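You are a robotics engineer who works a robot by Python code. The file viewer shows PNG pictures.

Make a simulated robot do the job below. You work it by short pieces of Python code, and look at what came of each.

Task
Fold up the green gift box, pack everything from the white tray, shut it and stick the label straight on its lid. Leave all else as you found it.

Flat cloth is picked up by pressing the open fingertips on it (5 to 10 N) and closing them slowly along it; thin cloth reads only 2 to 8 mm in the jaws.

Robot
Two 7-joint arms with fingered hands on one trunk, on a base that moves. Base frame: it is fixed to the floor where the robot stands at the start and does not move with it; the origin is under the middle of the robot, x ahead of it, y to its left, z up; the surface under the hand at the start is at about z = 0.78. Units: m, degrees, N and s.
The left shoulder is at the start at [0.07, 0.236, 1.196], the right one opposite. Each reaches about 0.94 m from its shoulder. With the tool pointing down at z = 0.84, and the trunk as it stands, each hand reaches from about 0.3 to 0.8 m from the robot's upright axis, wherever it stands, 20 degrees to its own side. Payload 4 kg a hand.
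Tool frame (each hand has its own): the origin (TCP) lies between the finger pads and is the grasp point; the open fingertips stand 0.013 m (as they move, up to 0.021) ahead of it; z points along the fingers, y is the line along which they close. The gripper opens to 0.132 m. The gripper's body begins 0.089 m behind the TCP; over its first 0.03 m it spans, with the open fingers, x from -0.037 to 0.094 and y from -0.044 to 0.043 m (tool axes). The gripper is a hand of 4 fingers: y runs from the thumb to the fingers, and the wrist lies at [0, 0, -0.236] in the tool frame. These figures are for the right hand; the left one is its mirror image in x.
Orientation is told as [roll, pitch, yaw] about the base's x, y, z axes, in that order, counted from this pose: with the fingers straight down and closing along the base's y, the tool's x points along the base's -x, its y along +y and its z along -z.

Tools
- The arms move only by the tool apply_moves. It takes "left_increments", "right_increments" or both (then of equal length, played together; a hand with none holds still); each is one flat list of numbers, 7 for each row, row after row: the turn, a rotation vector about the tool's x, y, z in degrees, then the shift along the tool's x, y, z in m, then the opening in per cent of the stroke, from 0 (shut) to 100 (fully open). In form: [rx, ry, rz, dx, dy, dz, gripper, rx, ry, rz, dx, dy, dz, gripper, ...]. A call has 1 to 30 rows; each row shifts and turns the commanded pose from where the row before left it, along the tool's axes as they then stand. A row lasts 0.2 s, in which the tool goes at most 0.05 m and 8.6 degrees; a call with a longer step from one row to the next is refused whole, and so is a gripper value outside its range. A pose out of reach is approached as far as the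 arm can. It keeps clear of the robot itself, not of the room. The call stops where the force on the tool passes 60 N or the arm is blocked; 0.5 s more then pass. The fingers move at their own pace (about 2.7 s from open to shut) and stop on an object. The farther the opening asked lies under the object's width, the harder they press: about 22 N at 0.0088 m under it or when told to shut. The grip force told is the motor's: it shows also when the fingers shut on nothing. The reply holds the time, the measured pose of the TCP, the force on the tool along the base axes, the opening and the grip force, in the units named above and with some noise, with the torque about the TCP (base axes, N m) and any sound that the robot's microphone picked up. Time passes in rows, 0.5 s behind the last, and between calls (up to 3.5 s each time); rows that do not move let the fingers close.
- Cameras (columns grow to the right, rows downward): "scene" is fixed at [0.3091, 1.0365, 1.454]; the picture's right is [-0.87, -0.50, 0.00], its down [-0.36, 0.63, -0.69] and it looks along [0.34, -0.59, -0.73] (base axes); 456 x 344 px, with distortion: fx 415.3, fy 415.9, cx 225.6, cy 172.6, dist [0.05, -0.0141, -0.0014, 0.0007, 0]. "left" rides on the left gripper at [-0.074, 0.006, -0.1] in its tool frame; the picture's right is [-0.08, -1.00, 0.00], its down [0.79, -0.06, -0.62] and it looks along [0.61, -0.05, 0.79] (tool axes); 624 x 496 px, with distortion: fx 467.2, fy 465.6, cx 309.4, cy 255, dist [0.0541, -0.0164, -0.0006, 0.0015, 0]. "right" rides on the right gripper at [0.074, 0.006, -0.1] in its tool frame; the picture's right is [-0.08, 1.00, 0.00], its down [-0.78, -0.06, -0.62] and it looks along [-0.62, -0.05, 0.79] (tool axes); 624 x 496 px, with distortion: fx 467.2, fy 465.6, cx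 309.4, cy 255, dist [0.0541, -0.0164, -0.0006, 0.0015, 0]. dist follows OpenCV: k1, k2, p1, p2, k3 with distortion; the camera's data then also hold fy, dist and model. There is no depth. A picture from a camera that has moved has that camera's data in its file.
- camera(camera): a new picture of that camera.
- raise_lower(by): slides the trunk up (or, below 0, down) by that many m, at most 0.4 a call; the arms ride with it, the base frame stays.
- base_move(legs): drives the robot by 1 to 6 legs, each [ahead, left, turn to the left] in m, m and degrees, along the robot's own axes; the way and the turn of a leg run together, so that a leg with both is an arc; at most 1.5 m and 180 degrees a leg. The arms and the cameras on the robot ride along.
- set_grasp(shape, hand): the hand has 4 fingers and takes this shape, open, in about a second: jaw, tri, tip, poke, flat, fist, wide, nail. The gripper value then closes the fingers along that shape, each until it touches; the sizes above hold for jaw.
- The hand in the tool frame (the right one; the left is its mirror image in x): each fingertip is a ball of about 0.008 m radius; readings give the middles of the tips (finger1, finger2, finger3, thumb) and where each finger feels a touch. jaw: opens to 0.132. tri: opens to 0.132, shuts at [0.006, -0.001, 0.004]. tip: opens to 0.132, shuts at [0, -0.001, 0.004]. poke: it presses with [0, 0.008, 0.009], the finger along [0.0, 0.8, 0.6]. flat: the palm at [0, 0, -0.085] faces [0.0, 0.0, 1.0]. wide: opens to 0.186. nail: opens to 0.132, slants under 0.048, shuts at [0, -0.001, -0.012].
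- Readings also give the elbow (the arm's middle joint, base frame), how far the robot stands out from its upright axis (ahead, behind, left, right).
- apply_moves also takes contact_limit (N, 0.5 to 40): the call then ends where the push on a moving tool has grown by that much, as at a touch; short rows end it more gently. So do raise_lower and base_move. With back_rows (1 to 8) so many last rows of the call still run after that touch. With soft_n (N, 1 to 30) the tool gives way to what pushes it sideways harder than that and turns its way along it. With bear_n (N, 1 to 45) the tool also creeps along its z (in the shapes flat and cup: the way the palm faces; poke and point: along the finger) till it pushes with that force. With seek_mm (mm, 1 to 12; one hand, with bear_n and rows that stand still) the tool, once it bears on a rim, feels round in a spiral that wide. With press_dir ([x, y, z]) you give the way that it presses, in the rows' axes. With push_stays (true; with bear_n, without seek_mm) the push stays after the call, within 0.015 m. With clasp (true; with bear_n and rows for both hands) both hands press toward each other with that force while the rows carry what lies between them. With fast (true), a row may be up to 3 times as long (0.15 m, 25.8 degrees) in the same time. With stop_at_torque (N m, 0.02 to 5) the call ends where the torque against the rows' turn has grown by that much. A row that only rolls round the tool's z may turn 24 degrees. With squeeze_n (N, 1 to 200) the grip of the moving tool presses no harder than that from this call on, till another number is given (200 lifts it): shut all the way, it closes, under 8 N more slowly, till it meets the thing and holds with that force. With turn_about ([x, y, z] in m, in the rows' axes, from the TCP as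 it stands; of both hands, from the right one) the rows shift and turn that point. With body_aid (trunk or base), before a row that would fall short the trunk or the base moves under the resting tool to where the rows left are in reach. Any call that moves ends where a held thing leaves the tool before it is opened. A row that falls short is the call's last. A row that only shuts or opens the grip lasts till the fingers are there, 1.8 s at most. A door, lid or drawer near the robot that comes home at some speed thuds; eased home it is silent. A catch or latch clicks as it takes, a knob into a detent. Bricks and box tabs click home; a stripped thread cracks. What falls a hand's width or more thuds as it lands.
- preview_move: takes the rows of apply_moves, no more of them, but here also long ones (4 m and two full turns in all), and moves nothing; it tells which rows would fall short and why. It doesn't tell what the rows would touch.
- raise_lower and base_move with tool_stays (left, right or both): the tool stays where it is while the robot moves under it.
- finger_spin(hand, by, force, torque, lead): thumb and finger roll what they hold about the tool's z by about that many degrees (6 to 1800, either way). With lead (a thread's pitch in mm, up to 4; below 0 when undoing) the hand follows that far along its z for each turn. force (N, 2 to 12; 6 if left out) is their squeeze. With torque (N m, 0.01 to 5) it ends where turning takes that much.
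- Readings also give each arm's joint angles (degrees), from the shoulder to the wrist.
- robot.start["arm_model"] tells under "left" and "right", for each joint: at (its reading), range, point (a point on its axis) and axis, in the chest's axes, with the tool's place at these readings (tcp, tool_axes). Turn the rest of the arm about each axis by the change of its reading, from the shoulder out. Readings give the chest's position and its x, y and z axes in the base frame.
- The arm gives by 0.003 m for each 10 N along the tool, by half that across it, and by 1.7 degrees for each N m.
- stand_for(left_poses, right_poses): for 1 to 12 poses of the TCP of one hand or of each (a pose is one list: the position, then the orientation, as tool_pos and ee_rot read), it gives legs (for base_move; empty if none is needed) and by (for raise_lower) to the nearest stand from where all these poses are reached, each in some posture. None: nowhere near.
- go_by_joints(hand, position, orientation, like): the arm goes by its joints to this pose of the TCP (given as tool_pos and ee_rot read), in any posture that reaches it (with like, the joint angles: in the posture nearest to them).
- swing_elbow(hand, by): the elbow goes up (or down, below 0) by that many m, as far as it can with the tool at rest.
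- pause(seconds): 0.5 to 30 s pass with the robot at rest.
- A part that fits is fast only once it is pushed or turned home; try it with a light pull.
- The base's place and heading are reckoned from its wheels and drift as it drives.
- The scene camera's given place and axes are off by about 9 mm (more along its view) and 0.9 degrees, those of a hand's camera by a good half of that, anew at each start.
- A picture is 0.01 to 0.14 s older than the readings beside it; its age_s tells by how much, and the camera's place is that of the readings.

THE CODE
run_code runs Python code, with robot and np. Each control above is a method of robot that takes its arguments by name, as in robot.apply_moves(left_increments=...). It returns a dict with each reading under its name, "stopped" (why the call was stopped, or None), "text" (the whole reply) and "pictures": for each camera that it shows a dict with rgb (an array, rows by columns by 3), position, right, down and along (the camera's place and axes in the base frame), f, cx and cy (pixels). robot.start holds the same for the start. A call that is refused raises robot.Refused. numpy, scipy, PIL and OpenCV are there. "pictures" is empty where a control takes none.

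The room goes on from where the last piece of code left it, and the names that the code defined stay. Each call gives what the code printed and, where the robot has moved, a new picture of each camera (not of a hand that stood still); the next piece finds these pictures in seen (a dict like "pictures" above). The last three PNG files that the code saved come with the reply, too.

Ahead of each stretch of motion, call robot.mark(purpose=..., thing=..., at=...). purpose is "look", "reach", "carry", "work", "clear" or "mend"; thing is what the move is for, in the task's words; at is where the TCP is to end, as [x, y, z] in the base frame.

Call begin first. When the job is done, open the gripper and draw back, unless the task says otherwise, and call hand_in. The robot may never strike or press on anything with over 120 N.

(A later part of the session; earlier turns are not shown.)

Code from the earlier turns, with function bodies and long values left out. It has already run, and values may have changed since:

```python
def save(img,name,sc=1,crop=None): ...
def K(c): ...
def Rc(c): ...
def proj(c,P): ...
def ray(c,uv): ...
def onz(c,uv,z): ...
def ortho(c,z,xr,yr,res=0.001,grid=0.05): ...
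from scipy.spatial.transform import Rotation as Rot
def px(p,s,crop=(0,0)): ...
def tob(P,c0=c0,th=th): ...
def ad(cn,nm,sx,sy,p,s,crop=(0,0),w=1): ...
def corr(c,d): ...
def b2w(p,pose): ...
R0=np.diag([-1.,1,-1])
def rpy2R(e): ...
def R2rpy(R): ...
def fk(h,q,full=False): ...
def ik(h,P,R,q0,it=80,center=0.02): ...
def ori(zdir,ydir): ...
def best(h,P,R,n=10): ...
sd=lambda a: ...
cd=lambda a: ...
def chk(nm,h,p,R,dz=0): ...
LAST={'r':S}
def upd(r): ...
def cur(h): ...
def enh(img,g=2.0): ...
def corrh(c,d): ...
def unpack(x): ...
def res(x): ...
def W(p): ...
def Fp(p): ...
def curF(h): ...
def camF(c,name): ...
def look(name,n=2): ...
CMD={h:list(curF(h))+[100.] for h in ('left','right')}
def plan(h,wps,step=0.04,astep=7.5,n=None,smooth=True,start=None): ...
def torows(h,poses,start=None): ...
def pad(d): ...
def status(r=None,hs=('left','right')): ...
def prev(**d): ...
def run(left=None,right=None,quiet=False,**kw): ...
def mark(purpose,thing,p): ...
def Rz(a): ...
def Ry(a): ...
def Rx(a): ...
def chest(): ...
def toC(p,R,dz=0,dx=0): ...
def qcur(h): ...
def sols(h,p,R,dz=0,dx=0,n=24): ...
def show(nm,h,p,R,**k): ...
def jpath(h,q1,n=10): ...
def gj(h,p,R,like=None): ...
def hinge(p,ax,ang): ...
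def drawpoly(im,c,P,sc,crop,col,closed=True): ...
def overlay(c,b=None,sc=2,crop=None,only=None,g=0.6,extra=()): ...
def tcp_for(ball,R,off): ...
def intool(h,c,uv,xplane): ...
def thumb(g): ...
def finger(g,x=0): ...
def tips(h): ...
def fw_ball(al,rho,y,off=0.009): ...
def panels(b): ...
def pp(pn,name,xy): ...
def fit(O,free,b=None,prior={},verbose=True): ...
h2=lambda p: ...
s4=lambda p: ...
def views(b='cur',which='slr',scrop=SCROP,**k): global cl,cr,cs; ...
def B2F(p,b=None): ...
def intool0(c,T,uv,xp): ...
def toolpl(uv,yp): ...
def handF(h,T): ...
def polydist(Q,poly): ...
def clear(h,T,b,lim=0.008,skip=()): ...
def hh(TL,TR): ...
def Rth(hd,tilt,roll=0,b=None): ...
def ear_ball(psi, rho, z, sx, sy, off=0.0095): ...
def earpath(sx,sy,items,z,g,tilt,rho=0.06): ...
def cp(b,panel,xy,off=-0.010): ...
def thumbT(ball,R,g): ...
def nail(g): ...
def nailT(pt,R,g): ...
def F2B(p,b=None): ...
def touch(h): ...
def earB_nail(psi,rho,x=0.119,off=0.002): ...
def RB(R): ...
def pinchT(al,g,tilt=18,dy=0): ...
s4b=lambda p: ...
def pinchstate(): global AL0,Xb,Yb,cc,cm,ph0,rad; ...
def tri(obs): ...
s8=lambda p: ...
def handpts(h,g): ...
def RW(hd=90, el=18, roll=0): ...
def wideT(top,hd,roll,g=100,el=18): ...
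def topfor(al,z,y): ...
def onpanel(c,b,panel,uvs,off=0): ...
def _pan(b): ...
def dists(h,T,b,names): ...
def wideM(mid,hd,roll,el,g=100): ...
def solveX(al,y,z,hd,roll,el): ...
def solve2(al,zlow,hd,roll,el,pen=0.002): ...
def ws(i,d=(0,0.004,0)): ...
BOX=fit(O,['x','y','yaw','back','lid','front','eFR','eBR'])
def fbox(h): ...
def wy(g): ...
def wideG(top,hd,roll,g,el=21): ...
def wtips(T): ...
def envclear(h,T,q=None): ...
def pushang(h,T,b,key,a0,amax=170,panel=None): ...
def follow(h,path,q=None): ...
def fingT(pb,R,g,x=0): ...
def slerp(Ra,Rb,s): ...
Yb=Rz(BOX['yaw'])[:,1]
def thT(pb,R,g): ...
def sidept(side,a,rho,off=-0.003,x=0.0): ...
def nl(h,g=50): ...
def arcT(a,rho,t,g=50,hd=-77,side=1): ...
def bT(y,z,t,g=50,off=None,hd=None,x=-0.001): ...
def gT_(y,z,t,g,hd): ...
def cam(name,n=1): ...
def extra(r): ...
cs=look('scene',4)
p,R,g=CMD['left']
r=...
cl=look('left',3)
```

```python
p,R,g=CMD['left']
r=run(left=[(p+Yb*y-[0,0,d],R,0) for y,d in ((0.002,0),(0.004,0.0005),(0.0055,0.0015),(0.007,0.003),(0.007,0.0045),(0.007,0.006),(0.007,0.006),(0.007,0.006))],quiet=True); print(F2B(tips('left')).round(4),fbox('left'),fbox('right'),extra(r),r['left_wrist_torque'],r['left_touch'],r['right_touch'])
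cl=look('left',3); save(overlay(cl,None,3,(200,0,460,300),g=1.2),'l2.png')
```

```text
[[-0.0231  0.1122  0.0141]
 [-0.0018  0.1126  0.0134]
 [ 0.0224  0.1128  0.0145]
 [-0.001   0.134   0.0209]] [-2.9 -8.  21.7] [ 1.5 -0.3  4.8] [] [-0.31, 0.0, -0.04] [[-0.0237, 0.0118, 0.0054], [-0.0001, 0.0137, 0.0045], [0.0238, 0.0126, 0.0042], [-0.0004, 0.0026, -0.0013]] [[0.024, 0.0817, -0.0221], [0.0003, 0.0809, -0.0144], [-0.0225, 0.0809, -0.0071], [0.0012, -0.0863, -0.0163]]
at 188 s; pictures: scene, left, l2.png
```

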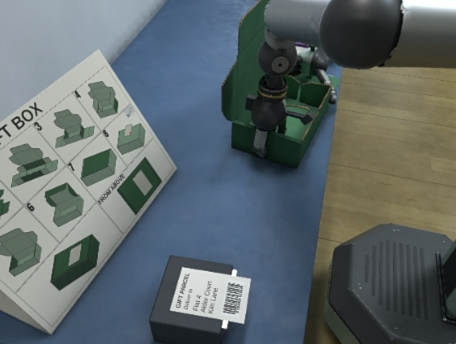

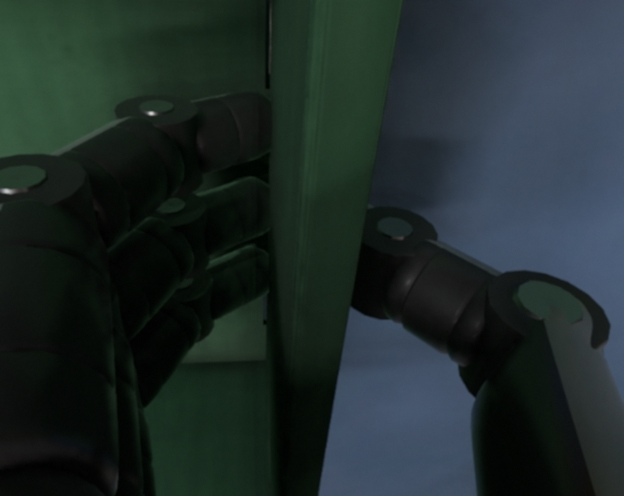

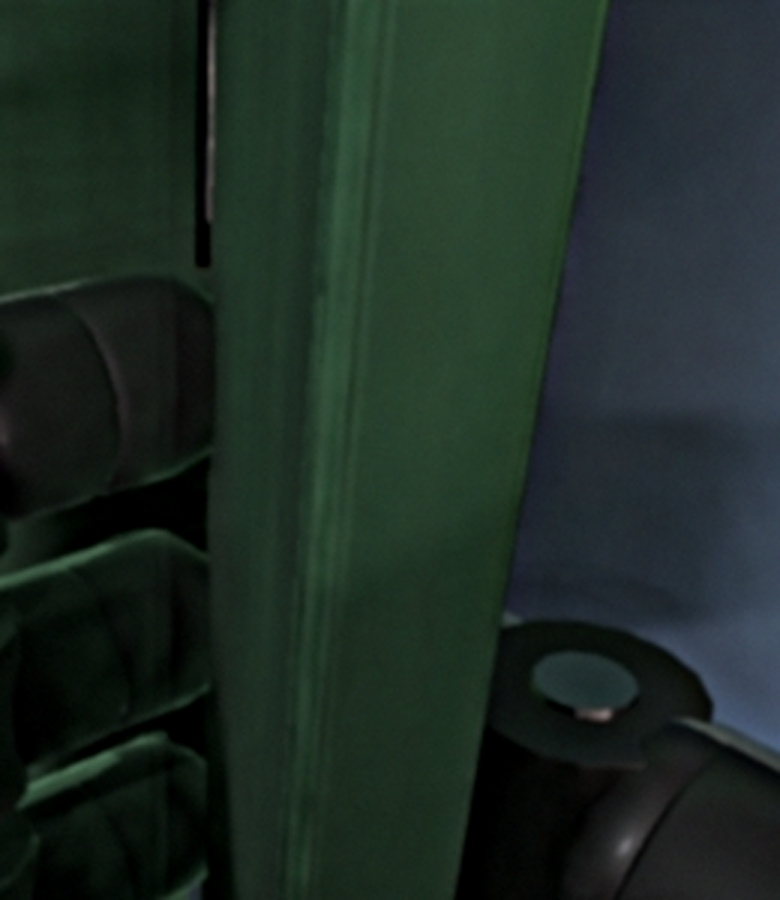

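```python
cl_sq=cl; print(r['text'][-700:])
p,R,g=CMD['left']
r=run(left=[(p-Yb*0.003+[0,0,0.0015],R,0),(p-Yb*0.005+[0,0,0.003],R,0),(p-Yb*0.006+[0,0,0.004],R,13),(p-Yb*0.006+[0,0,0.005],R,16),(p-Yb*0.006+[0,0,0.008],R,19),(p-Yb*0.006+[0,0,0.010],R,19)],quiet=True); print(F2B(tips('left')).round(4),fbox('left'),fbox('right'),extra(r),r.get('left_touch'))
cl=look('left',3); save(overlay(cl,None,3,(200,0,460,300),g=1.2),'l2.png')
```

```text
: 22.5
right_shape: wide
right_fingertips: [[0.023, 0.0905, -0.0065], [0.0, 0.0891, -0.005], [-0.0228, 0.0868, -0.0031], [0.0005, -0.0936, -0.0098]]
right_touch: [[0.024, 0.0817, -0.0221], [0.0003, 0.0809, -0.0144], [-0.0225, 0.0809, -0.0071], [0.0012, -0.0863, -0.0163]]
right_joint angles: [18.5, 50.6, -36.5, 100.0, -44.7, 23.3, 120.5]
right_elbow: [0.3983, -0.327, 0.9792]
left joints allow a turn about the tool's z of: [240.0, -110.0]
trunk travel left (down, up): [-0.67, 0.27]
robot x, y, heading: [0.1114, 0.1041, 15.1]
stands out: [0.593, 0.288, 0.422, 0.578]
chest position: [0.1111, 0.1035, 1.191]
chest axes: [[0.9668, 0.2555, -0.0007], [-0.2554, 0.9668, 0.0022], [0.0012, -0.0019, 1.0]]
[[-0.0258  0.1058  0.0122]
 [-0.0026  0.1062  0.0118]
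 [ 0.0201  0.1056  0.0115]
 [-0.0021  0.1392  0.0196]] [ 0.5 -1.7 -0.4] [-0.5 -1.2  6. ] [] [None, None, [0.0225, 0.0188, 0.006], None]
at 190 s; pictures: scene, left, l2.png
```

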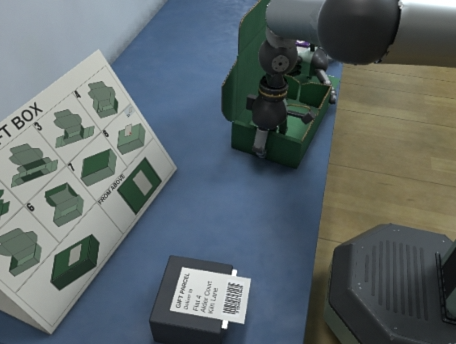

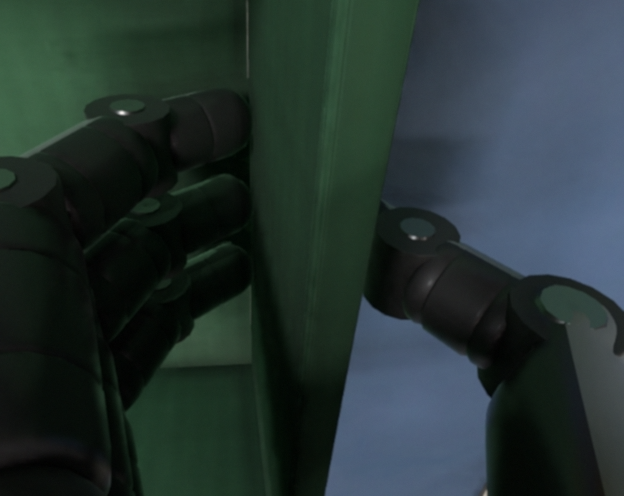

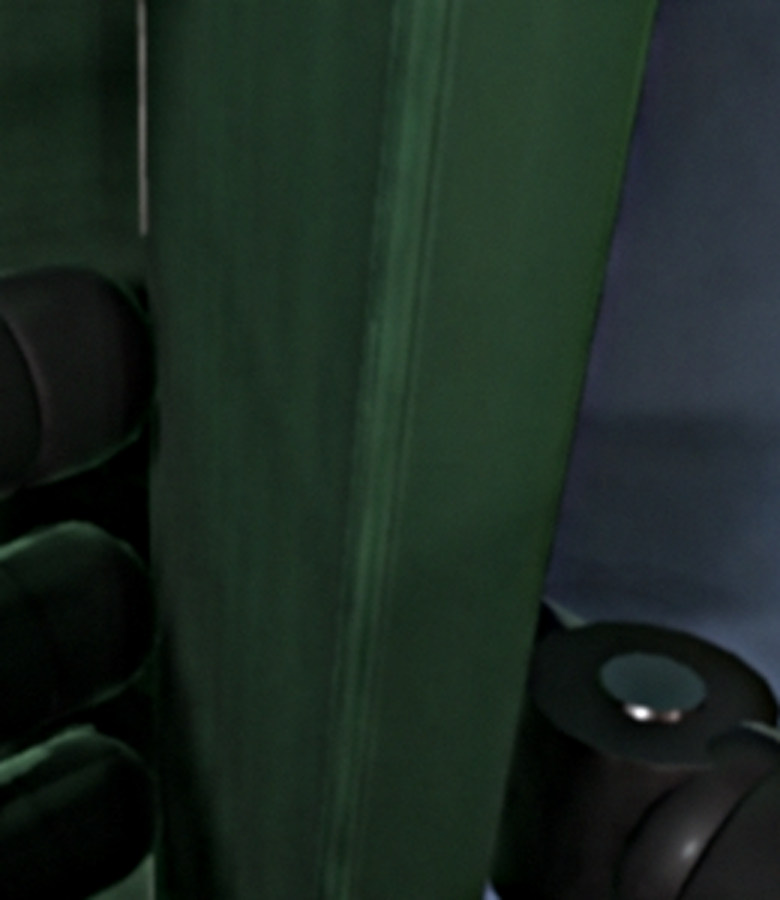

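```python
BOX.update(sL=88.5,mL=88,iL=93,eFL=90,eBL=90,lid=-1)
def hb(h,R,g):
    P,N=handpts(h,g); return P[:,:3]@R.T,P[:,3],np.array(N)
def Rbox(hd,tilt,roll): return Rz(hd)@Ry(-tilt)@Rz(90)@R0@Rz(roll)   # thumb-high, box frame
print(Rbox(0,45,0).round(2))
res=[]
for g in (30,40,50,60,75):
  for hd in range(-30,61,10):
    for tilt in (30,35,40,45,50,55,60):
      for roll in range(-50,51,2):
        R=Rbox(hd,tilt,roll); X,r,N=hb('left',R,g)
        p=np.array([0,0.1225,0.089])-R@thumb(g); Q=X+p
        low=(Q[:,2]<0.08)
        if not low.any(): continue
        ym=np.where(low,Q[:,1]+r,-1); i=ym.argmax()
        if abs(ym[i]-0.1185)>0.0015 or not N[i].endswith('tip') or Q[i,2]>0.052 or (Q[:,2]-r).min()<0.016: continue
        oth=np.array([not(n.startswith(N[i][:2]) and n[2:] in('tip','dist')) and not(n.startswith('th') and n[2:] in('tip','dist')) for n in N])
        dw=np.hypot(np.maximum(np.abs(Q[:,1]-0.124)-0.0055,0),np.maximum(Q[:,2]-0.08,0))-r
        fr=np.where(Q[:,2]-r<0.08,Q[:,0]-np.sqrt(np.maximum(r**2-np.maximum(Q[:,2]-0.077,0)**2,0)),1).min()
        bk=(Q[:,0]+r).max()
        lo,hi=-0.080-fr,0.076-bk
        if hi-lo<0.008: continue
        f=R.T@[0,0,1.]; rb=thumb(g)-[0,-0.032,-0.09]; M=abs(rb[1]*f[2]-rb[2]*f[1])
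        res.append((M,g,hd,tilt,roll,N[i],Q[i,2],dw[oth].min(),lo,hi,f[0],np.degrees(Rot.from_matrix(RB(R).T@CMD['left'][1]).magnitude())))
res=[t for t in res if t[7]>0.002]; res.sort()
print(len(res))
for t in res[:12]+res[12::max(1,len(res)//30)]: print('M %.3f g %d hd %d tilt %d roll %d %s z %.3f clr %.4f X %.3f..%.3f fx %.2f rot %.0f'%t)
```

```text
[[-0.   -0.71  0.71]
 [-1.    0.    0.  ]
 [-0.   -0.71 -0.71]]
128
M 0.043 g 30 hd -10 tilt 40 roll -42 f1tip z 0.051 clr 0.0033 X 0.025..0.068 fx 0.43 rot 69
M 0.045 g 40 hd 0 tilt 30 roll -28 f1tip z 0.052 clr 0.0053 X 0.029..0.068 fx 0.23 rot 67
M 0.048 g 40 hd 10 tilt 30 roll -20 f1tip z 0.051 clr 0.0079 X 0.029..0.068 fx 0.17 rot 65
M 0.048 g 30 hd 0 tilt 40 roll -34 f1tip z 0.049 clr 0.0067 X 0.024..0.068 fx 0.36 rot 66
M 0.049 g 40 hd 10 tilt 30 roll -18 f1tip z 0.051 clr 0.0050 X 0.030..0.068 fx 0.15 rot 67
M 0.050 g 30 hd 0 tilt 40 roll -32 f1tip z 0.049 clr 0.0042 X 0.025..0.068 fx 0.34 rot 68
M 0.050 g 40 hd 20 tilt 30 roll -10 f1tip z 0.051 clr 0.0076 X 0.028..0.068 fx 0.09 rot 64
M 0.051 g 40 hd 0 tilt 35 roll -28 f1tip z 0.046 clr 0.0053 X 0.035..0.068 fx 0.27 rot 69
M 0.052 g 50 hd 0 tilt 30 roll -24 f1tip z 0.045 clr 0.0038 X 0.042..0.068 fx 0.20 rot 71
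M 0.053 g 30 hd 10 tilt 40 roll -26 f1tip z 0.049 clr 0.0083 X 0.024..0.068 fx 0.28 rot 64
M 0.054 g 30 hd 0 tilt 45 roll -34 f1tip z 0.046 clr 0.0063 X 0.028..0.068 fx 0.40 rot 69
M 0.054 g 40 hd 10 tilt 35 roll -20 f1tip z 0.046 clr 0.0075 X 0.034..0.068 fx 0.20 rot 67
M 0.055 g 30 hd 0 tilt 45 roll -32 f1tip z 0.045 clr 0.0036 X 0.028..0.068 fx 0.37 rot 70
M 0.056 g 50 hd 20 tilt 30 roll -6 f1tip z 0.045 clr 0.0064 X 0.040..0.068 fx 0.05 rot 68
M 0.057 g 40 hd 0 tilt 40 roll -28 f1tip z 0.041 clr 0.0037 X 0.036..0.068 fx 0.30 rot 71
M 0.058 g 60 hd 50 tilt 30 roll 24 f1tip z 0.049 clr 0.0113 X 0.043..0.068 fx -0.20 rot 68
M 0.059 g 30 hd 40 tilt 40 roll -2 f1tip z 0.051 clr 0.0133 X 0.016..0.068 fx 0.02 rot 58
M 0.060 g 40 hd 10 tilt 40 roll -20 f1tip z 0.041 clr 0.0069 X 0.034..0.068 fx 0.22 rot 69
M 0.061 g 30 hd 20 tilt 45 roll -20 f1tip z 0.045 clr 0.0111 X 0.024..0.068 fx 0.24 rot 64
M 0.062 g 60 hd 30 tilt 30 roll 6 f1tip z 0.041 clr 0.0070 X 0.048..0.068 fx -0.05 rot 70
M 0.062 g 50 hd 20 tilt 35 roll -8 f1tip z 0.039 clr 0.0087 X 0.040..0.068 fx 0.08 rot 68
M 0.063 g 50 hd 30 tilt 35 roll 2 f1tip z 0.041 clr 0.0079 X 0.040..0.068 fx -0.02 rot 68
M 0.064 g 40 hd 40 tilt 40 roll 4 f1tip z 0.044 clr 0.0125 X 0.028..0.068 fx -0.04 rot 63
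M 0.065 g 30 hd 20 tilt 50 roll -22 f1tip z 0.041 clr 0.0122 X 0.026..0.068 fx 0.29 rot 65
M 0.066 g 50 hd 50 tilt 40 roll 18 f1tip z 0.042 clr 0.0121 X 0.036..0.068 fx -0.20 rot 66
M 0.067 g 30 hd 10 tilt 55 roll -28 f1tip z 0.038 clr 0.0089 X 0.035..0.068 fx 0.38 rot 72
M 0.068 g 40 hd 20 tilt 45 roll -14 f1tip z 0.036 clr 0.0100 X 0.034..0.068 fx 0.17 rot 68
M 0.068 g 50 hd 40 tilt 40 roll 8 f1tip z 0.037 clr 0.0118 X 0.037..0.068 fx -0.09 rot 66
M 0.069 g 50 hd 30 tilt 40 roll 0 f1tip z 0.034 clr 0.0093 X 0.039..0.068 fx -0.00 rot 68
M 0.070 g 40 hd 40 tilt 45 roll 2 f1tip z 0.039 clr 0.0128 X 0.028..0.068 fx -0.02 rot 64
M 0.070 g 30 hd 40 tilt 50 roll -6 f1tip z 0.043 clr 0.0135 X 0.019..0.068 fx 0.08 rot 62
M 0.071 g 30 hd 50 tilt 50 roll 0 f1tip z 0.044 clr 0.0156 X 0.012..0.068 fx -0.00 rot 59
M 0.072 g 40 hd 20 tilt 50 roll -16 f1tip z 0.032 clr 0.0113 X 0.036..0.068 fx 0.21 rot 69
M 0.073 g 60 hd 40 tilt 40 roll 12 f1tip z 0.030 clr 0.0096 X 0.045..0.068 fx -0.13 rot 70
M 0.074 g 50 hd 40 tilt 45 roll 6 f1tip z 0.031 clr 0.0121 X 0.036..0.068 fx -0.07 rot 67
M 0.074 g 50 hd 30 tilt 45 roll -2 f1tip z 0.029 clr 0.0103 X 0.039..0.068 fx 0.02 rot 69
M 0.075 g 40 hd 40 tilt 50 roll 0 f1tip z 0.034 clr 0.0127 X 0.028..0.068 fx -0.00 rot 66
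M 0.076 g 30 hd 60 tilt 55 roll 4 f1tip z 0.043 clr 0.0137 X 0.006..0.068 fx -0.06 rot 59
M 0.078 g 40 hd 60 tilt 55 roll 12 f1tip z 0.036 clr 0.0142 X 0.017..0.068 fx -0.17 rot 63
M 0.079 g 40 hd 40 tilt 55 roll -4 f1tip z 0.030 clr 0.0146 X 0.029..0.068 fx 0.06 rot 66
M 0.080 g 30 hd 60 tilt 60 roll 2 f1tip z 0.040 clr 0.0110 X 0.007..0.064 fx -0.03 rot 62
at 190 s; pictures: none, as the robot has not moved
```

```python
def f1T(pb,hd,tilt,roll,g): R=RB(Rbox(hd,tilt,roll)); return (tcp_for(B2F(pb),R,finger(g,-0.023)),R,g)
print(F2B(CMD['left'][0]+CMD['left'][1]@finger(19,-0.023)).round(4),F2B(tips('left')[0]).round(4),(curF('left')[0]-CMD['left'][0]).round(4))
K_=[f1T((-0.024,0.105,0.028),75,14,-3,28),f1T((-0.02,0.105,0.044),55,27,-8,38),f1T((-0.014,0.106,0.052),32,37,-14,42),f1T((-0.010,0.108,0.053),12,37,-20,42),f1T((-0.009,0.110,0.050),6,35,-22,42)]
tr=plan('left',K_,step=0.012,astep=7)
for T,(q,e,a) in zip(tr,follow('left',tr)):
    print(F2B(T[0]+T[1]@finger(T[2],-0.023)).round(3),'th',F2B(T[0]+T[1]@thumb(T[2])).round(3),clear('left',T,BOX,0.008,skip=('eFL','eBL')),hh(T,CMD['right']),q.round().astype(int).tolist())
prev(left=tr)
```

```text
[-0.024   0.1124  0.0104] [-0.0258  0.1058  0.0122] [-0.0018 -0.0018  0.0017]
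[-0.024  0.105  0.019] th [0.004 0.156 0.029] ['iL:f1tip 7o'] f3prox-f1tip 175 [100, 19, -118, 95, -73, 2, 59]
[-0.024  0.105  0.027] th [0.009 0.152 0.041] ['iL:f1tip 8o'] f3prox-f1tip 171 [102, 16, -119, 96, -74, 1, 57]
[-0.024  0.1    0.032] th [0.016 0.155 0.055] [] f3prox-f1tip 165 [105, 13, -121, 99, -74, -1, 56]
[-0.022  0.103  0.039] th [0.022 0.152 0.067] [] f3prox-f1tip 164 [107, 11, -123, 101, -75, -4, 56]
[-0.02   0.105  0.044] th [0.027 0.149 0.077] ['iL:f1tip 8o'] f3prox-f1tip 165 [108, 8, -125, 104, -75, -8, 56]
[-0.019  0.104  0.047] th [0.032 0.146 0.086] [] f3prox-f1tip 166 [110, 8, -126, 108, -74, -13, 55]
[-0.017  0.105  0.051] th [0.036 0.14  0.094] ['iL:f1tip 8o'] f3prox-thtip 166 [111, 8, -127, 112, -73, -18, 53]
[-0.014  0.106  0.052] th [0.04  0.134 0.099] ['iL:f1tip 7o'] f3prox-thtip 164 [111, 8, -127, 116, -72, -25, 52]
[-0.012  0.106  0.053] th [0.044 0.129 0.1  ] ['iL:f1tip 7o'] f3prox-thtip 164 [111, 13, -127, 119, -68, -30, 43]
[-0.011  0.107  0.053] th [0.048 0.125 0.1  ] ['iL:f1tip 6o'] f3prox-thtip 167 [110, 20, -126, 121, -64, -34, 32]
[-0.009  0.11   0.05 ] th [0.052 0.123 0.095] ['iL:f1tip 3o'] f3prox-thtip 172 [108, 27, -124, 121, -57, -34, 17]
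11 rows: every row is in reach
left fingertips at the last pose, as now bent (base frame): [[0.587, 0.358, 0.841], [0.598, 0.339, 0.846], [0.609, 0.319, 0.851], [0.618, 0.355, 0.868]]
at 190 s; pictures: scene
```

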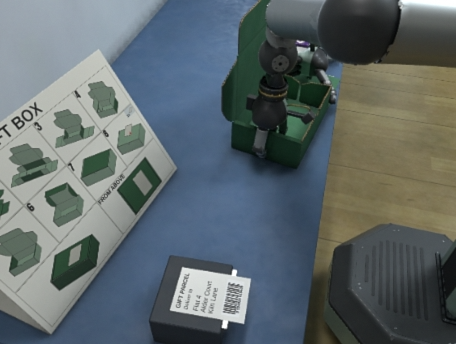

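```python
K_=[f1T((-0.024,0.107,0.028),75,14,-3,28),f1T((-0.02,0.107,0.044),55,27,-8,38),f1T((-0.014,0.108,0.052),32,37,-14,42),f1T((-0.011,0.110,0.053),12,37,-20,42),f1T((-0.010,0.112,0.050),6,35,-22,42)]
tr=plan('left',K_,step=0.012,astep=7)
mark('reach','top of the left inner wall',tr[-1][0])
r=run(left=tr); print(F2B(tips('left')).round(4),fbox('left'),r['left_fingertips'])
views(BOX,'sl')
```

```text
left p [0.0283 0.1102 0.0805] err [-0.002  -0.002   0.0024] 0.4deg F [-1.3 -2.5  0.8] w 0.0563 gf 0.1 q [111, 26, -126, 123, -56, -33, 19]
right p [-0.0279 -0.0958  0.0353] err [ 0.0003 -0.0007  0.0021] 1.3deg F [0.8 2.3 5.9] w 0.1714 gf 22.4 q [18, 51, -36, 101, -44, 23, 121]
t 192.7 stopped None ['left_touch: [[-0.0284, 0.0382, 0.0071], -, -, -]', 'right_touch: [[0.0235, 0.0804, -0.0225], [0.0001, 0.0812, -0.0141], [-0.0235, 0.0812, -0.0068], [0.0004, -0.0859, -0.0171]]', "left joints allow a turn about the tool's z of: [200.0, -160.0]"]
[[-0.0144  0.1074  0.0501]
 [-0.0025  0.0886  0.0576]
 [ 0.0068  0.0688  0.0627]
 [ 0.0496  0.1227  0.0972]] [-0.8 -2.7  0.8] [[-0.0229, 0.0398, 0.0053], [0.0004, 0.0359, 0.0049], [0.0228, 0.0357, 0.0049], [-0.0002, -0.0378, 0.0039]]
at 193 s; pictures: scene, left, s.png, l.png
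```

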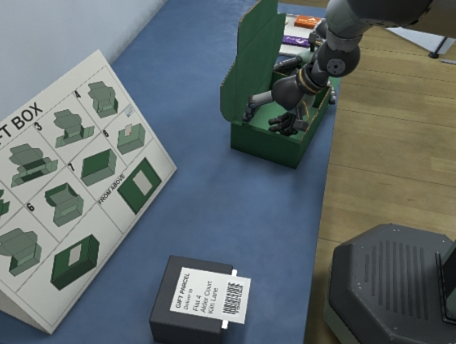

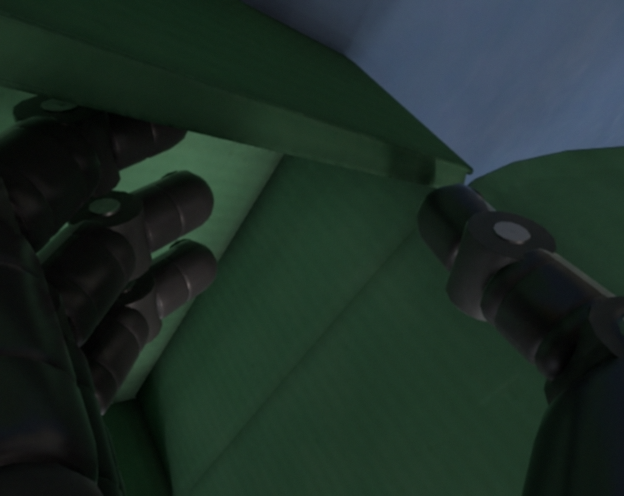

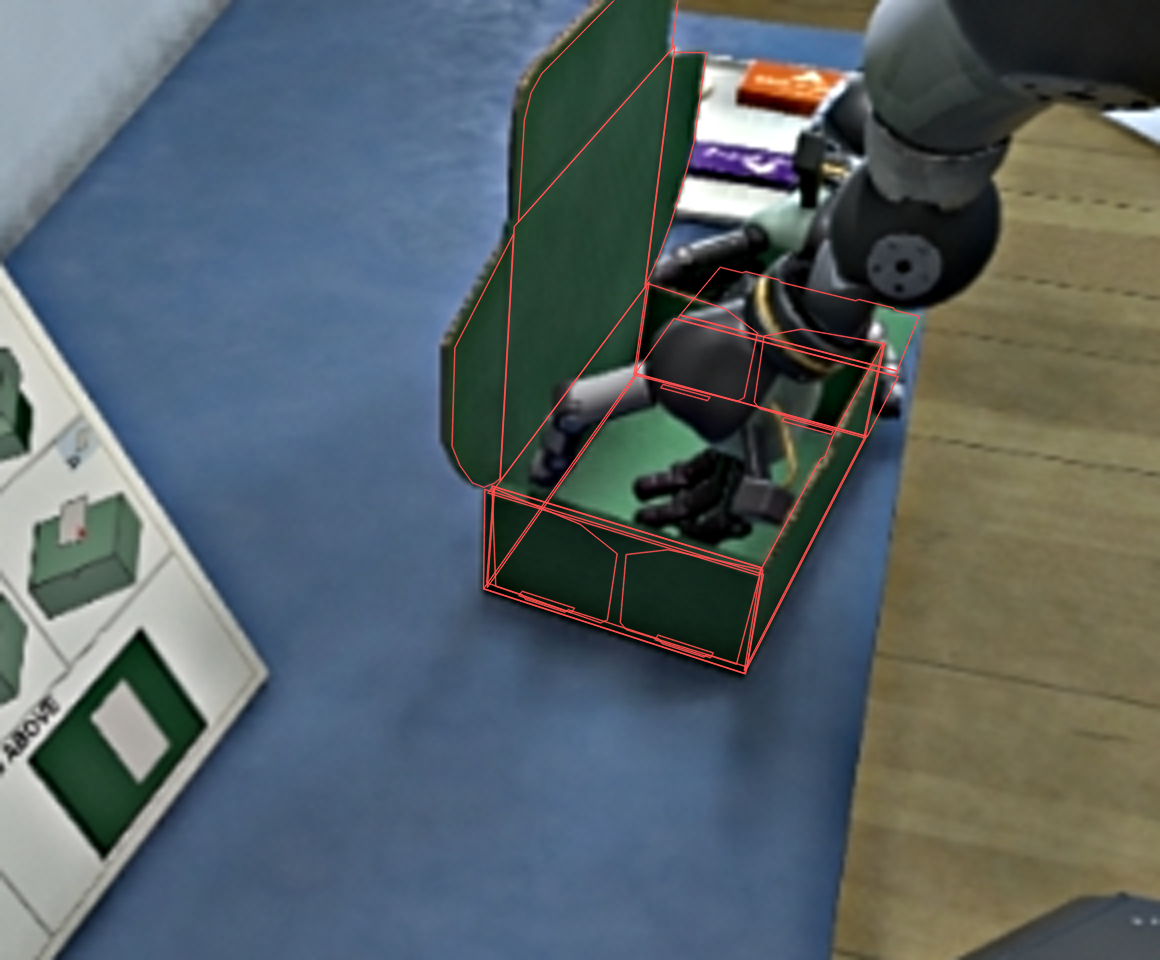

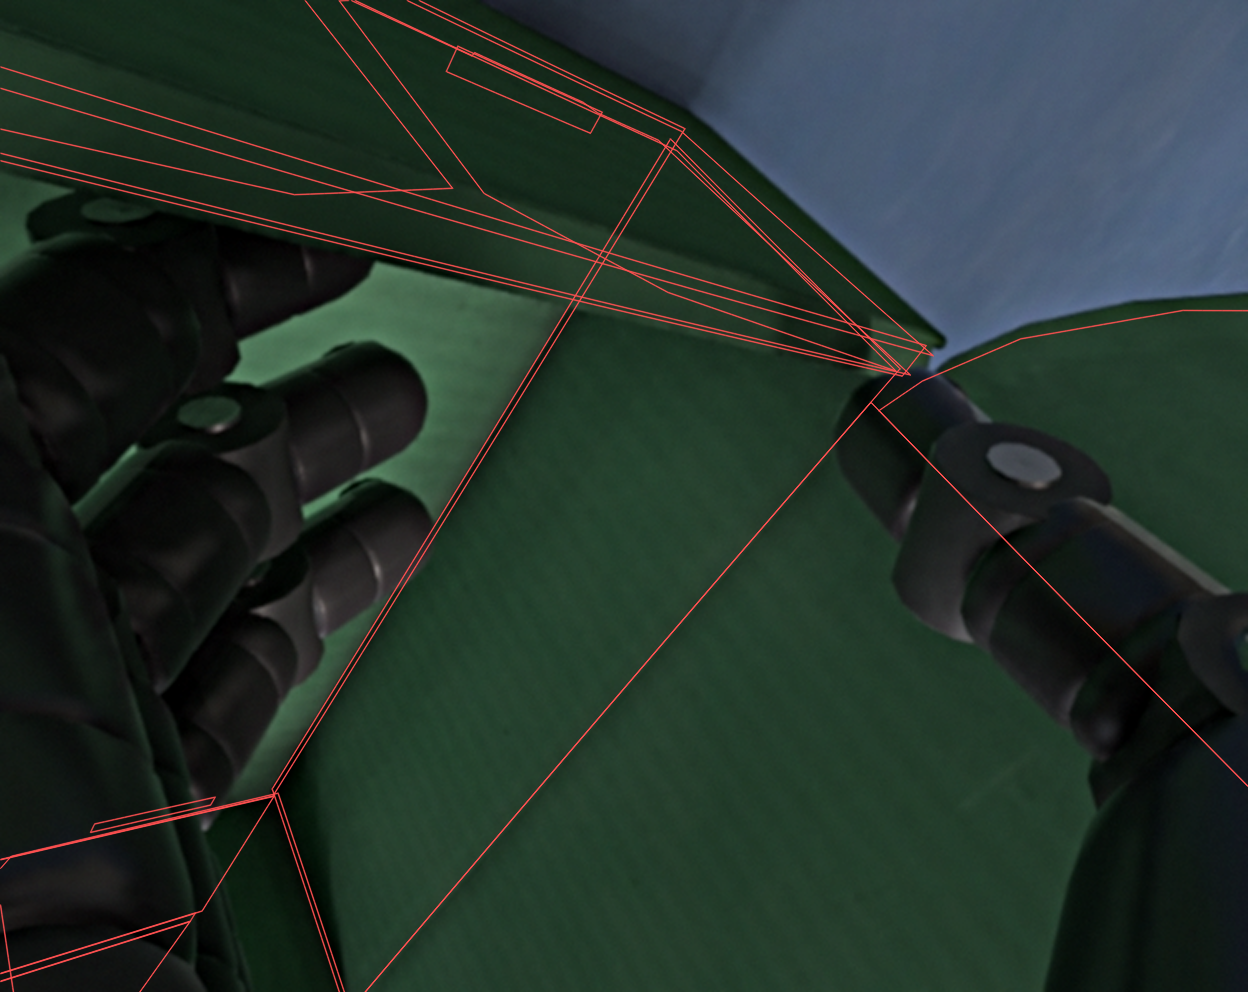

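```python
print('cam',F2B(cl['position']).round(4))
print('bottom',F2B(onz(cl,[h2((692,110)),h2((490,3))],-0.002)).round(4))
for z in (0.077,0.079,0.081):
    print(z,'outer',F2B(onz(cl,[h2((0,35)),h2((600,220)),h2((945,341))],z)).round(4)[:,:2].tolist(),'inner',F2B(onz(cl,[h2((0,175)),h2((380,263)),h2((780,355))],z)).round(4)[:,:2].tolist())
save(overlay(cl,None,5,(330,100,530,260),g=1.5),'l2.png'); save(overlay(cs,None,10,(225,100,315,175),g=1.0),'s2.png')
```

```text
cam [-0.069   0.1592  0.1462]
bottom [[ 0.0842  0.1299 -0.002 ]
 [ 0.0303  0.1305 -0.002 ]]
0.077 outer [[-0.0525, 0.1311], [-0.0006, 0.1322], [0.0824, 0.1307]] inner [[-0.051, 0.1217], [-0.0217, 0.1218], [0.0436, 0.1216]]
0.079 outer [[-0.053, 0.1319], [-0.0025, 0.133], [0.078, 0.1316]] inner [[-0.0515, 0.1228], [-0.0231, 0.1229], [0.0403, 0.1227]]
0.081 outer [[-0.0535, 0.1327], [-0.0045, 0.1338], [0.0736, 0.1324]] inner [[-0.052, 0.1239], [-0.0244, 0.124], [0.0371, 0.1238]]
at 193 s; pictures: l2.png, s2.png
```

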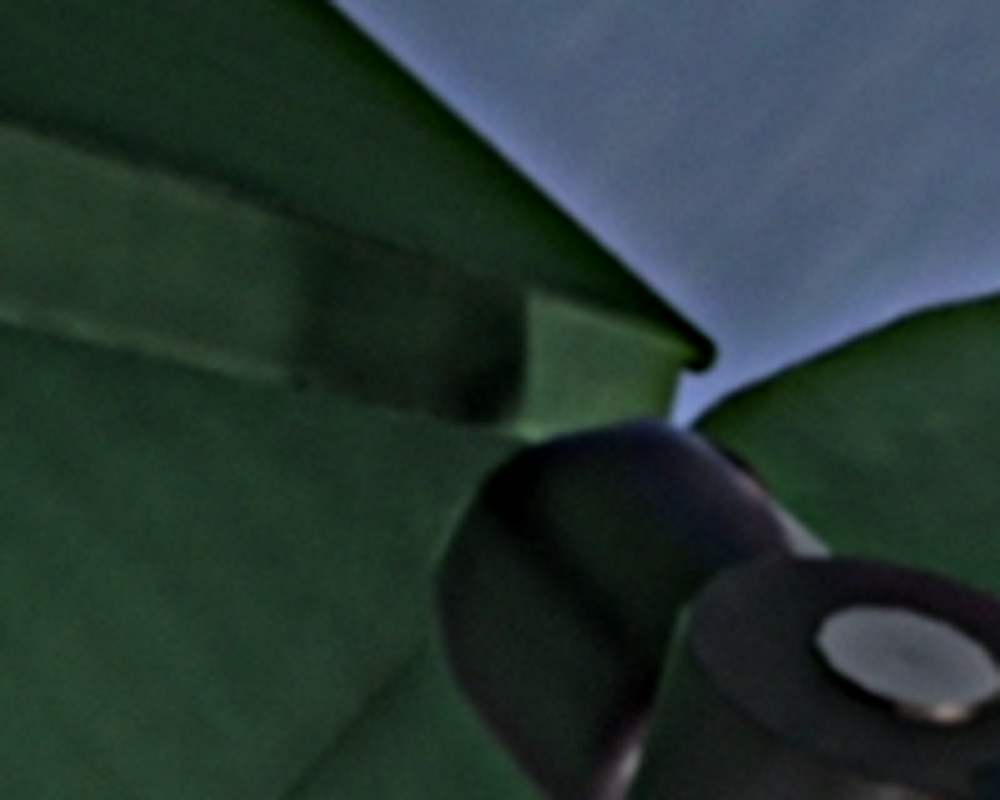

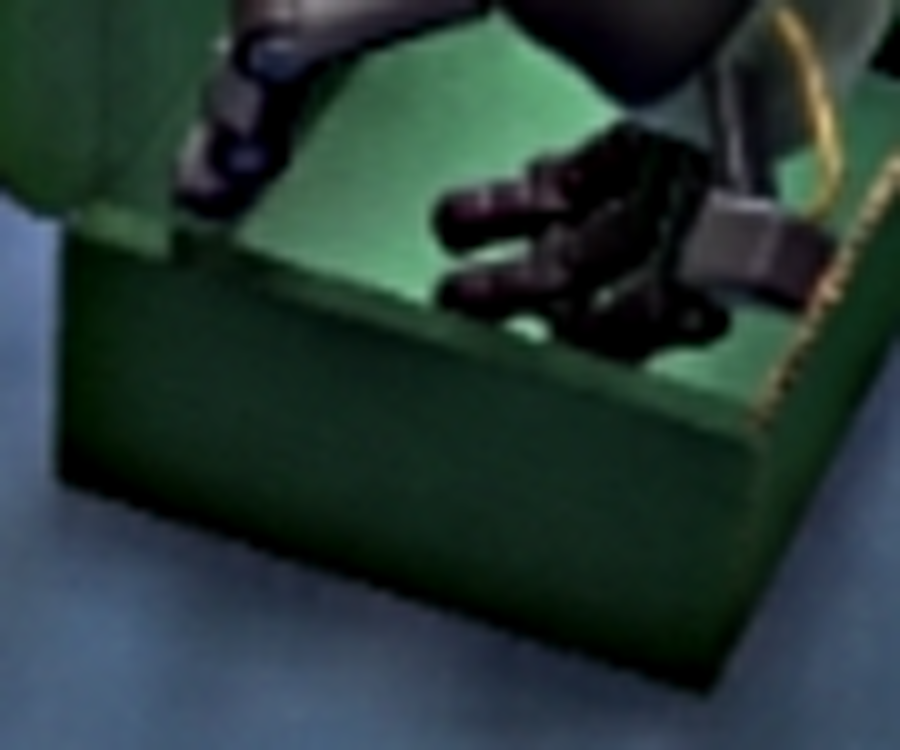

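```python
OFFL=np.array([-0.002,-0.002,0.0024])
def thP(pb,hd,tilt,roll,g,off=OFFL): R=RB(Rbox(hd,tilt,roll)); return (tcp_for(B2F(pb)-off,R,thumb(g)),R,g)
mark('work','top of the left inner wall',thP((0.047,0.124,0.075),6,35,-17,42)[0])
r=run(left=[thP((0.05,0.124,0.095),6,35,-19.5,42),thP((0.05,0.1245,0.092),6,35,-17.5,42),thP((0.05,0.1245,0.089),6,35,-16.5,42),thP((0.0495,0.1243,0.086),6,35,-16,42),thP((0.049,0.124,0.083),6,35,-16,42),thP((0.048,0.124,0.080),6,35,-16,42)],quiet=True)
def tch(h):
    p,R=curF(h); t=LAST['r'].get(h+'_touch'); return None if not t else [None if v is None else F2B(p+R@np.array(v)).round(4).tolist() for v in t]
print(F2B(tips('left')).round(4),fbox('left'),fbox('right'),extra(r),tch('left'),r['left_fingertips'])
views(None,'l')
```

```text
[[-0.0158  0.1139  0.038 ]
 [-0.0056  0.0936  0.0445]
 [ 0.0017  0.0728  0.0486]
 [ 0.0495  0.1211  0.0883]] [-1.  -7.1 11.1] [0.6 3.9 5.1] [] [[-0.0151, 0.1193, 0.0388], None, None, [0.0495, 0.1218, 0.0801]] [[-0.0229, 0.0398, 0.0053], [0.0004, 0.0359, 0.0049], [0.0228, 0.0357, 0.0049], [0.0002, -0.0397, 0.0029]]
at 194 s; pictures: scene, left, l.png
```

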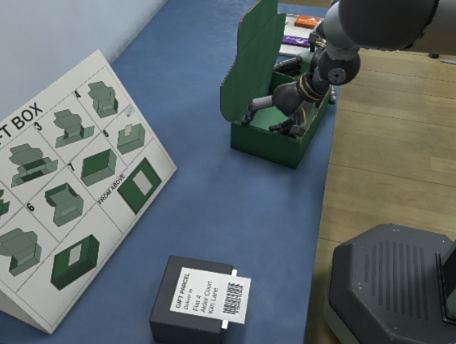

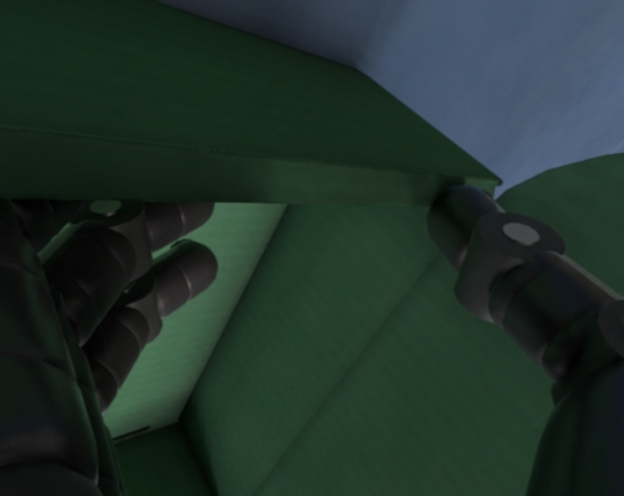

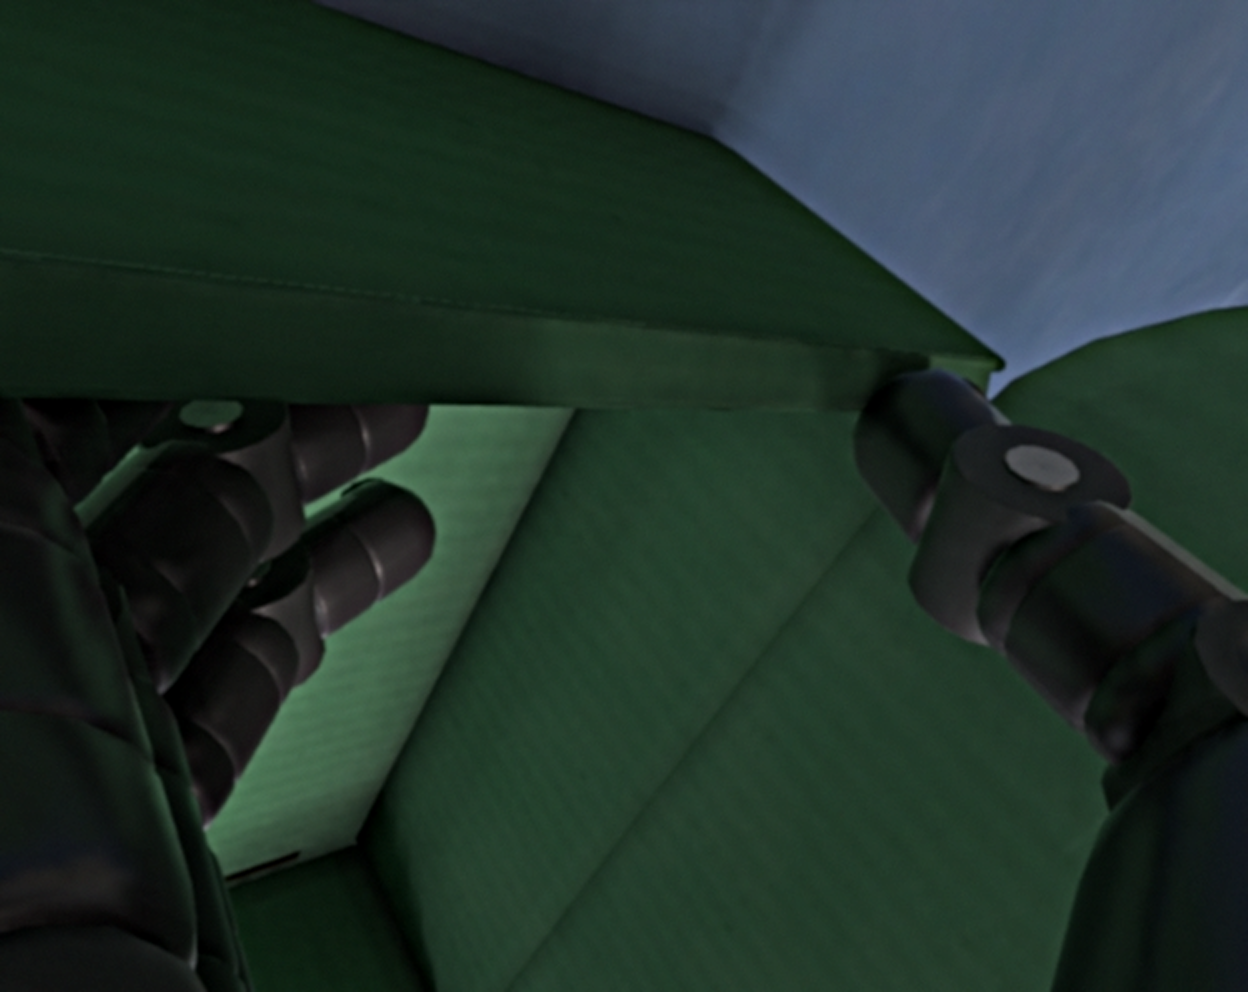

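```python
r=run(left=[thP((0.0475,0.1245,0.078),6,35,-16,42),thP((0.047,0.125,0.076),6,35,-16,42),thP((0.0465,0.125,0.074),6,35,-16,42),thP((0.046,0.125,0.072),6,35,-16,42),thP((0.046,0.125,0.072),6,35,-16,42),thP((0.046,0.125,0.072),6,35,-16,42)],quiet=True)
print(F2B(tips('left')).round(4),fbox('left'),fbox('right'),extra(r),tch('left'),r['left_fingertips'])
views(None,'l')
```

```text
[[-0.0155  0.1155  0.0368]
 [-0.0034  0.0953  0.0429]
 [ 0.0036  0.074   0.0471]
 [ 0.0487  0.122   0.0865]] [ -1.  -10.4  21.8] [1.8 4.8 4.9] [] [[-0.0147, 0.1199, 0.0362], None, None, [0.0492, 0.1233, 0.0802]] [[-0.0233, 0.0373, 0.0039], [0.0004, 0.0321, 0.0051], [0.0232, 0.0322, 0.0048], [-0.0003, -0.0408, 0.0025]]
at 196 s; pictures: scene, l.png
```

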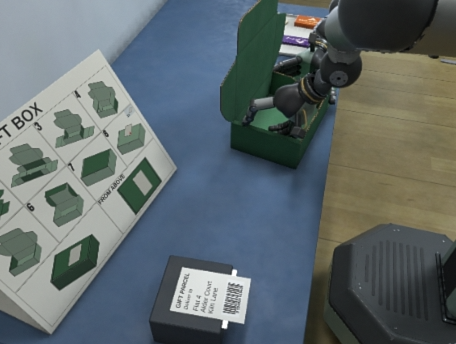

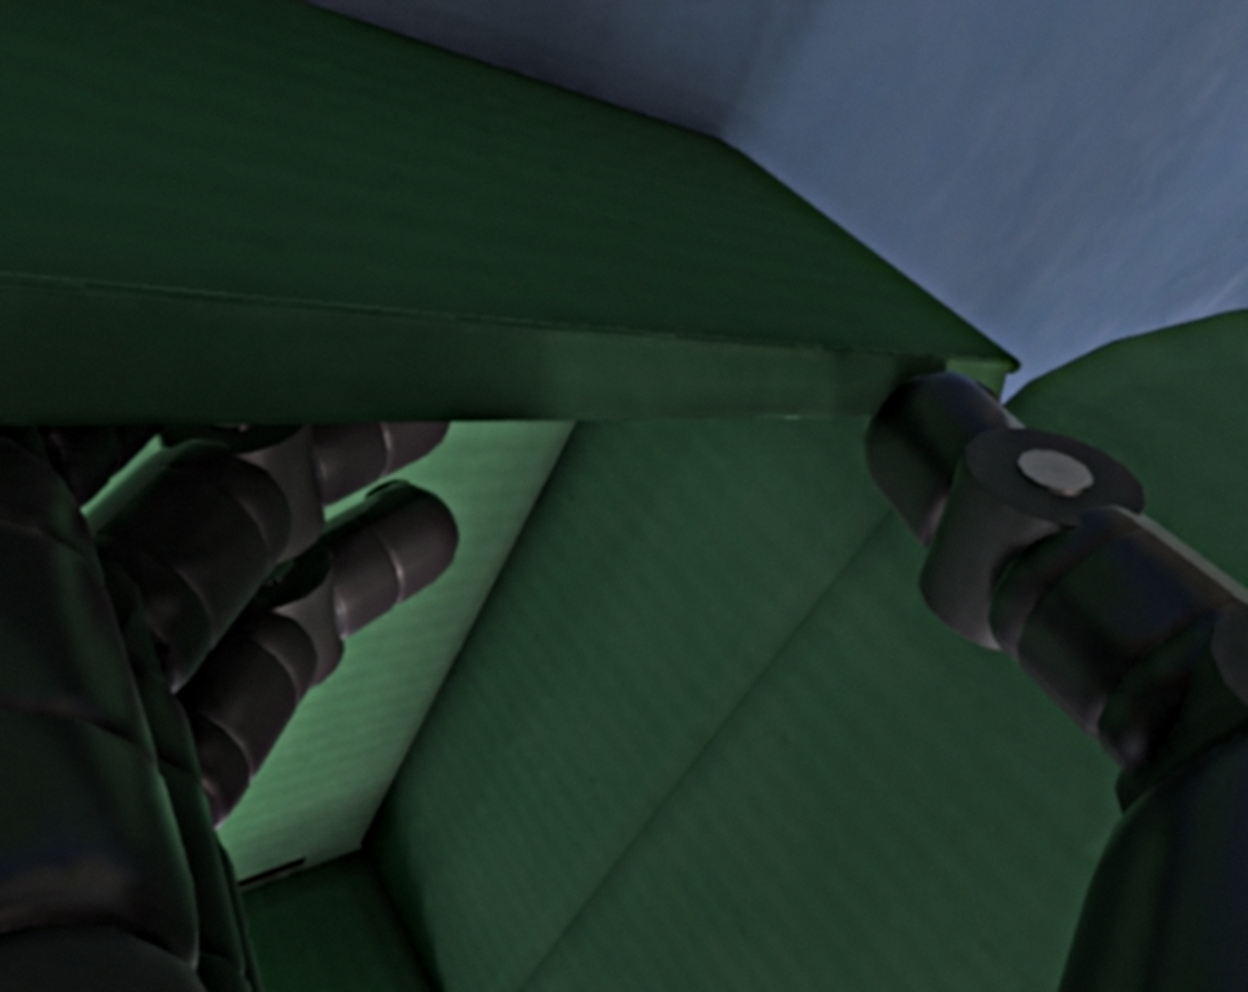

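```python
r=run(left=[thP((0.046,0.1245,0.072),6,35,-14.5,42),thP((0.046,0.124,0.0715),6,35,-13,42),thP((0.046,0.1235,0.071),6,35,-11.5,42),thP((0.046,0.123,0.0705),6,35,-10.5,42),thP((0.046,0.123,0.0705),6,35,-10.5,42),thP((0.046,0.123,0.0705),6,35,-10.5,42)],quiet=True)
print(F2B(tips('left')).round(4),fbox('left'),fbox('right'),extra(r),tch('left'),r['left_fingertips'],r['left_wrist_torque'])
views(None,'l')
```

```text
[[-0.0144  0.1182  0.0341]
 [-0.0049  0.098   0.0403]
 [ 0.0007  0.0753  0.0428]
 [ 0.0501  0.1196  0.0853]] [ -2.1 -10.6  20.3] [-0.4  4.6  3.3] [] [[-0.0138, 0.1237, 0.0343], None, None, [0.0572, 0.1245, 0.0795]] [[-0.0229, 0.0365, 0.0052], [-0.0002, 0.0315, 0.0047], [0.0232, 0.0322, 0.0048], [-0.0007, -0.0428, 0.0028]] [-0.09, -0.71, 0.72]
at 197 s; pictures: scene, left, l.png
```

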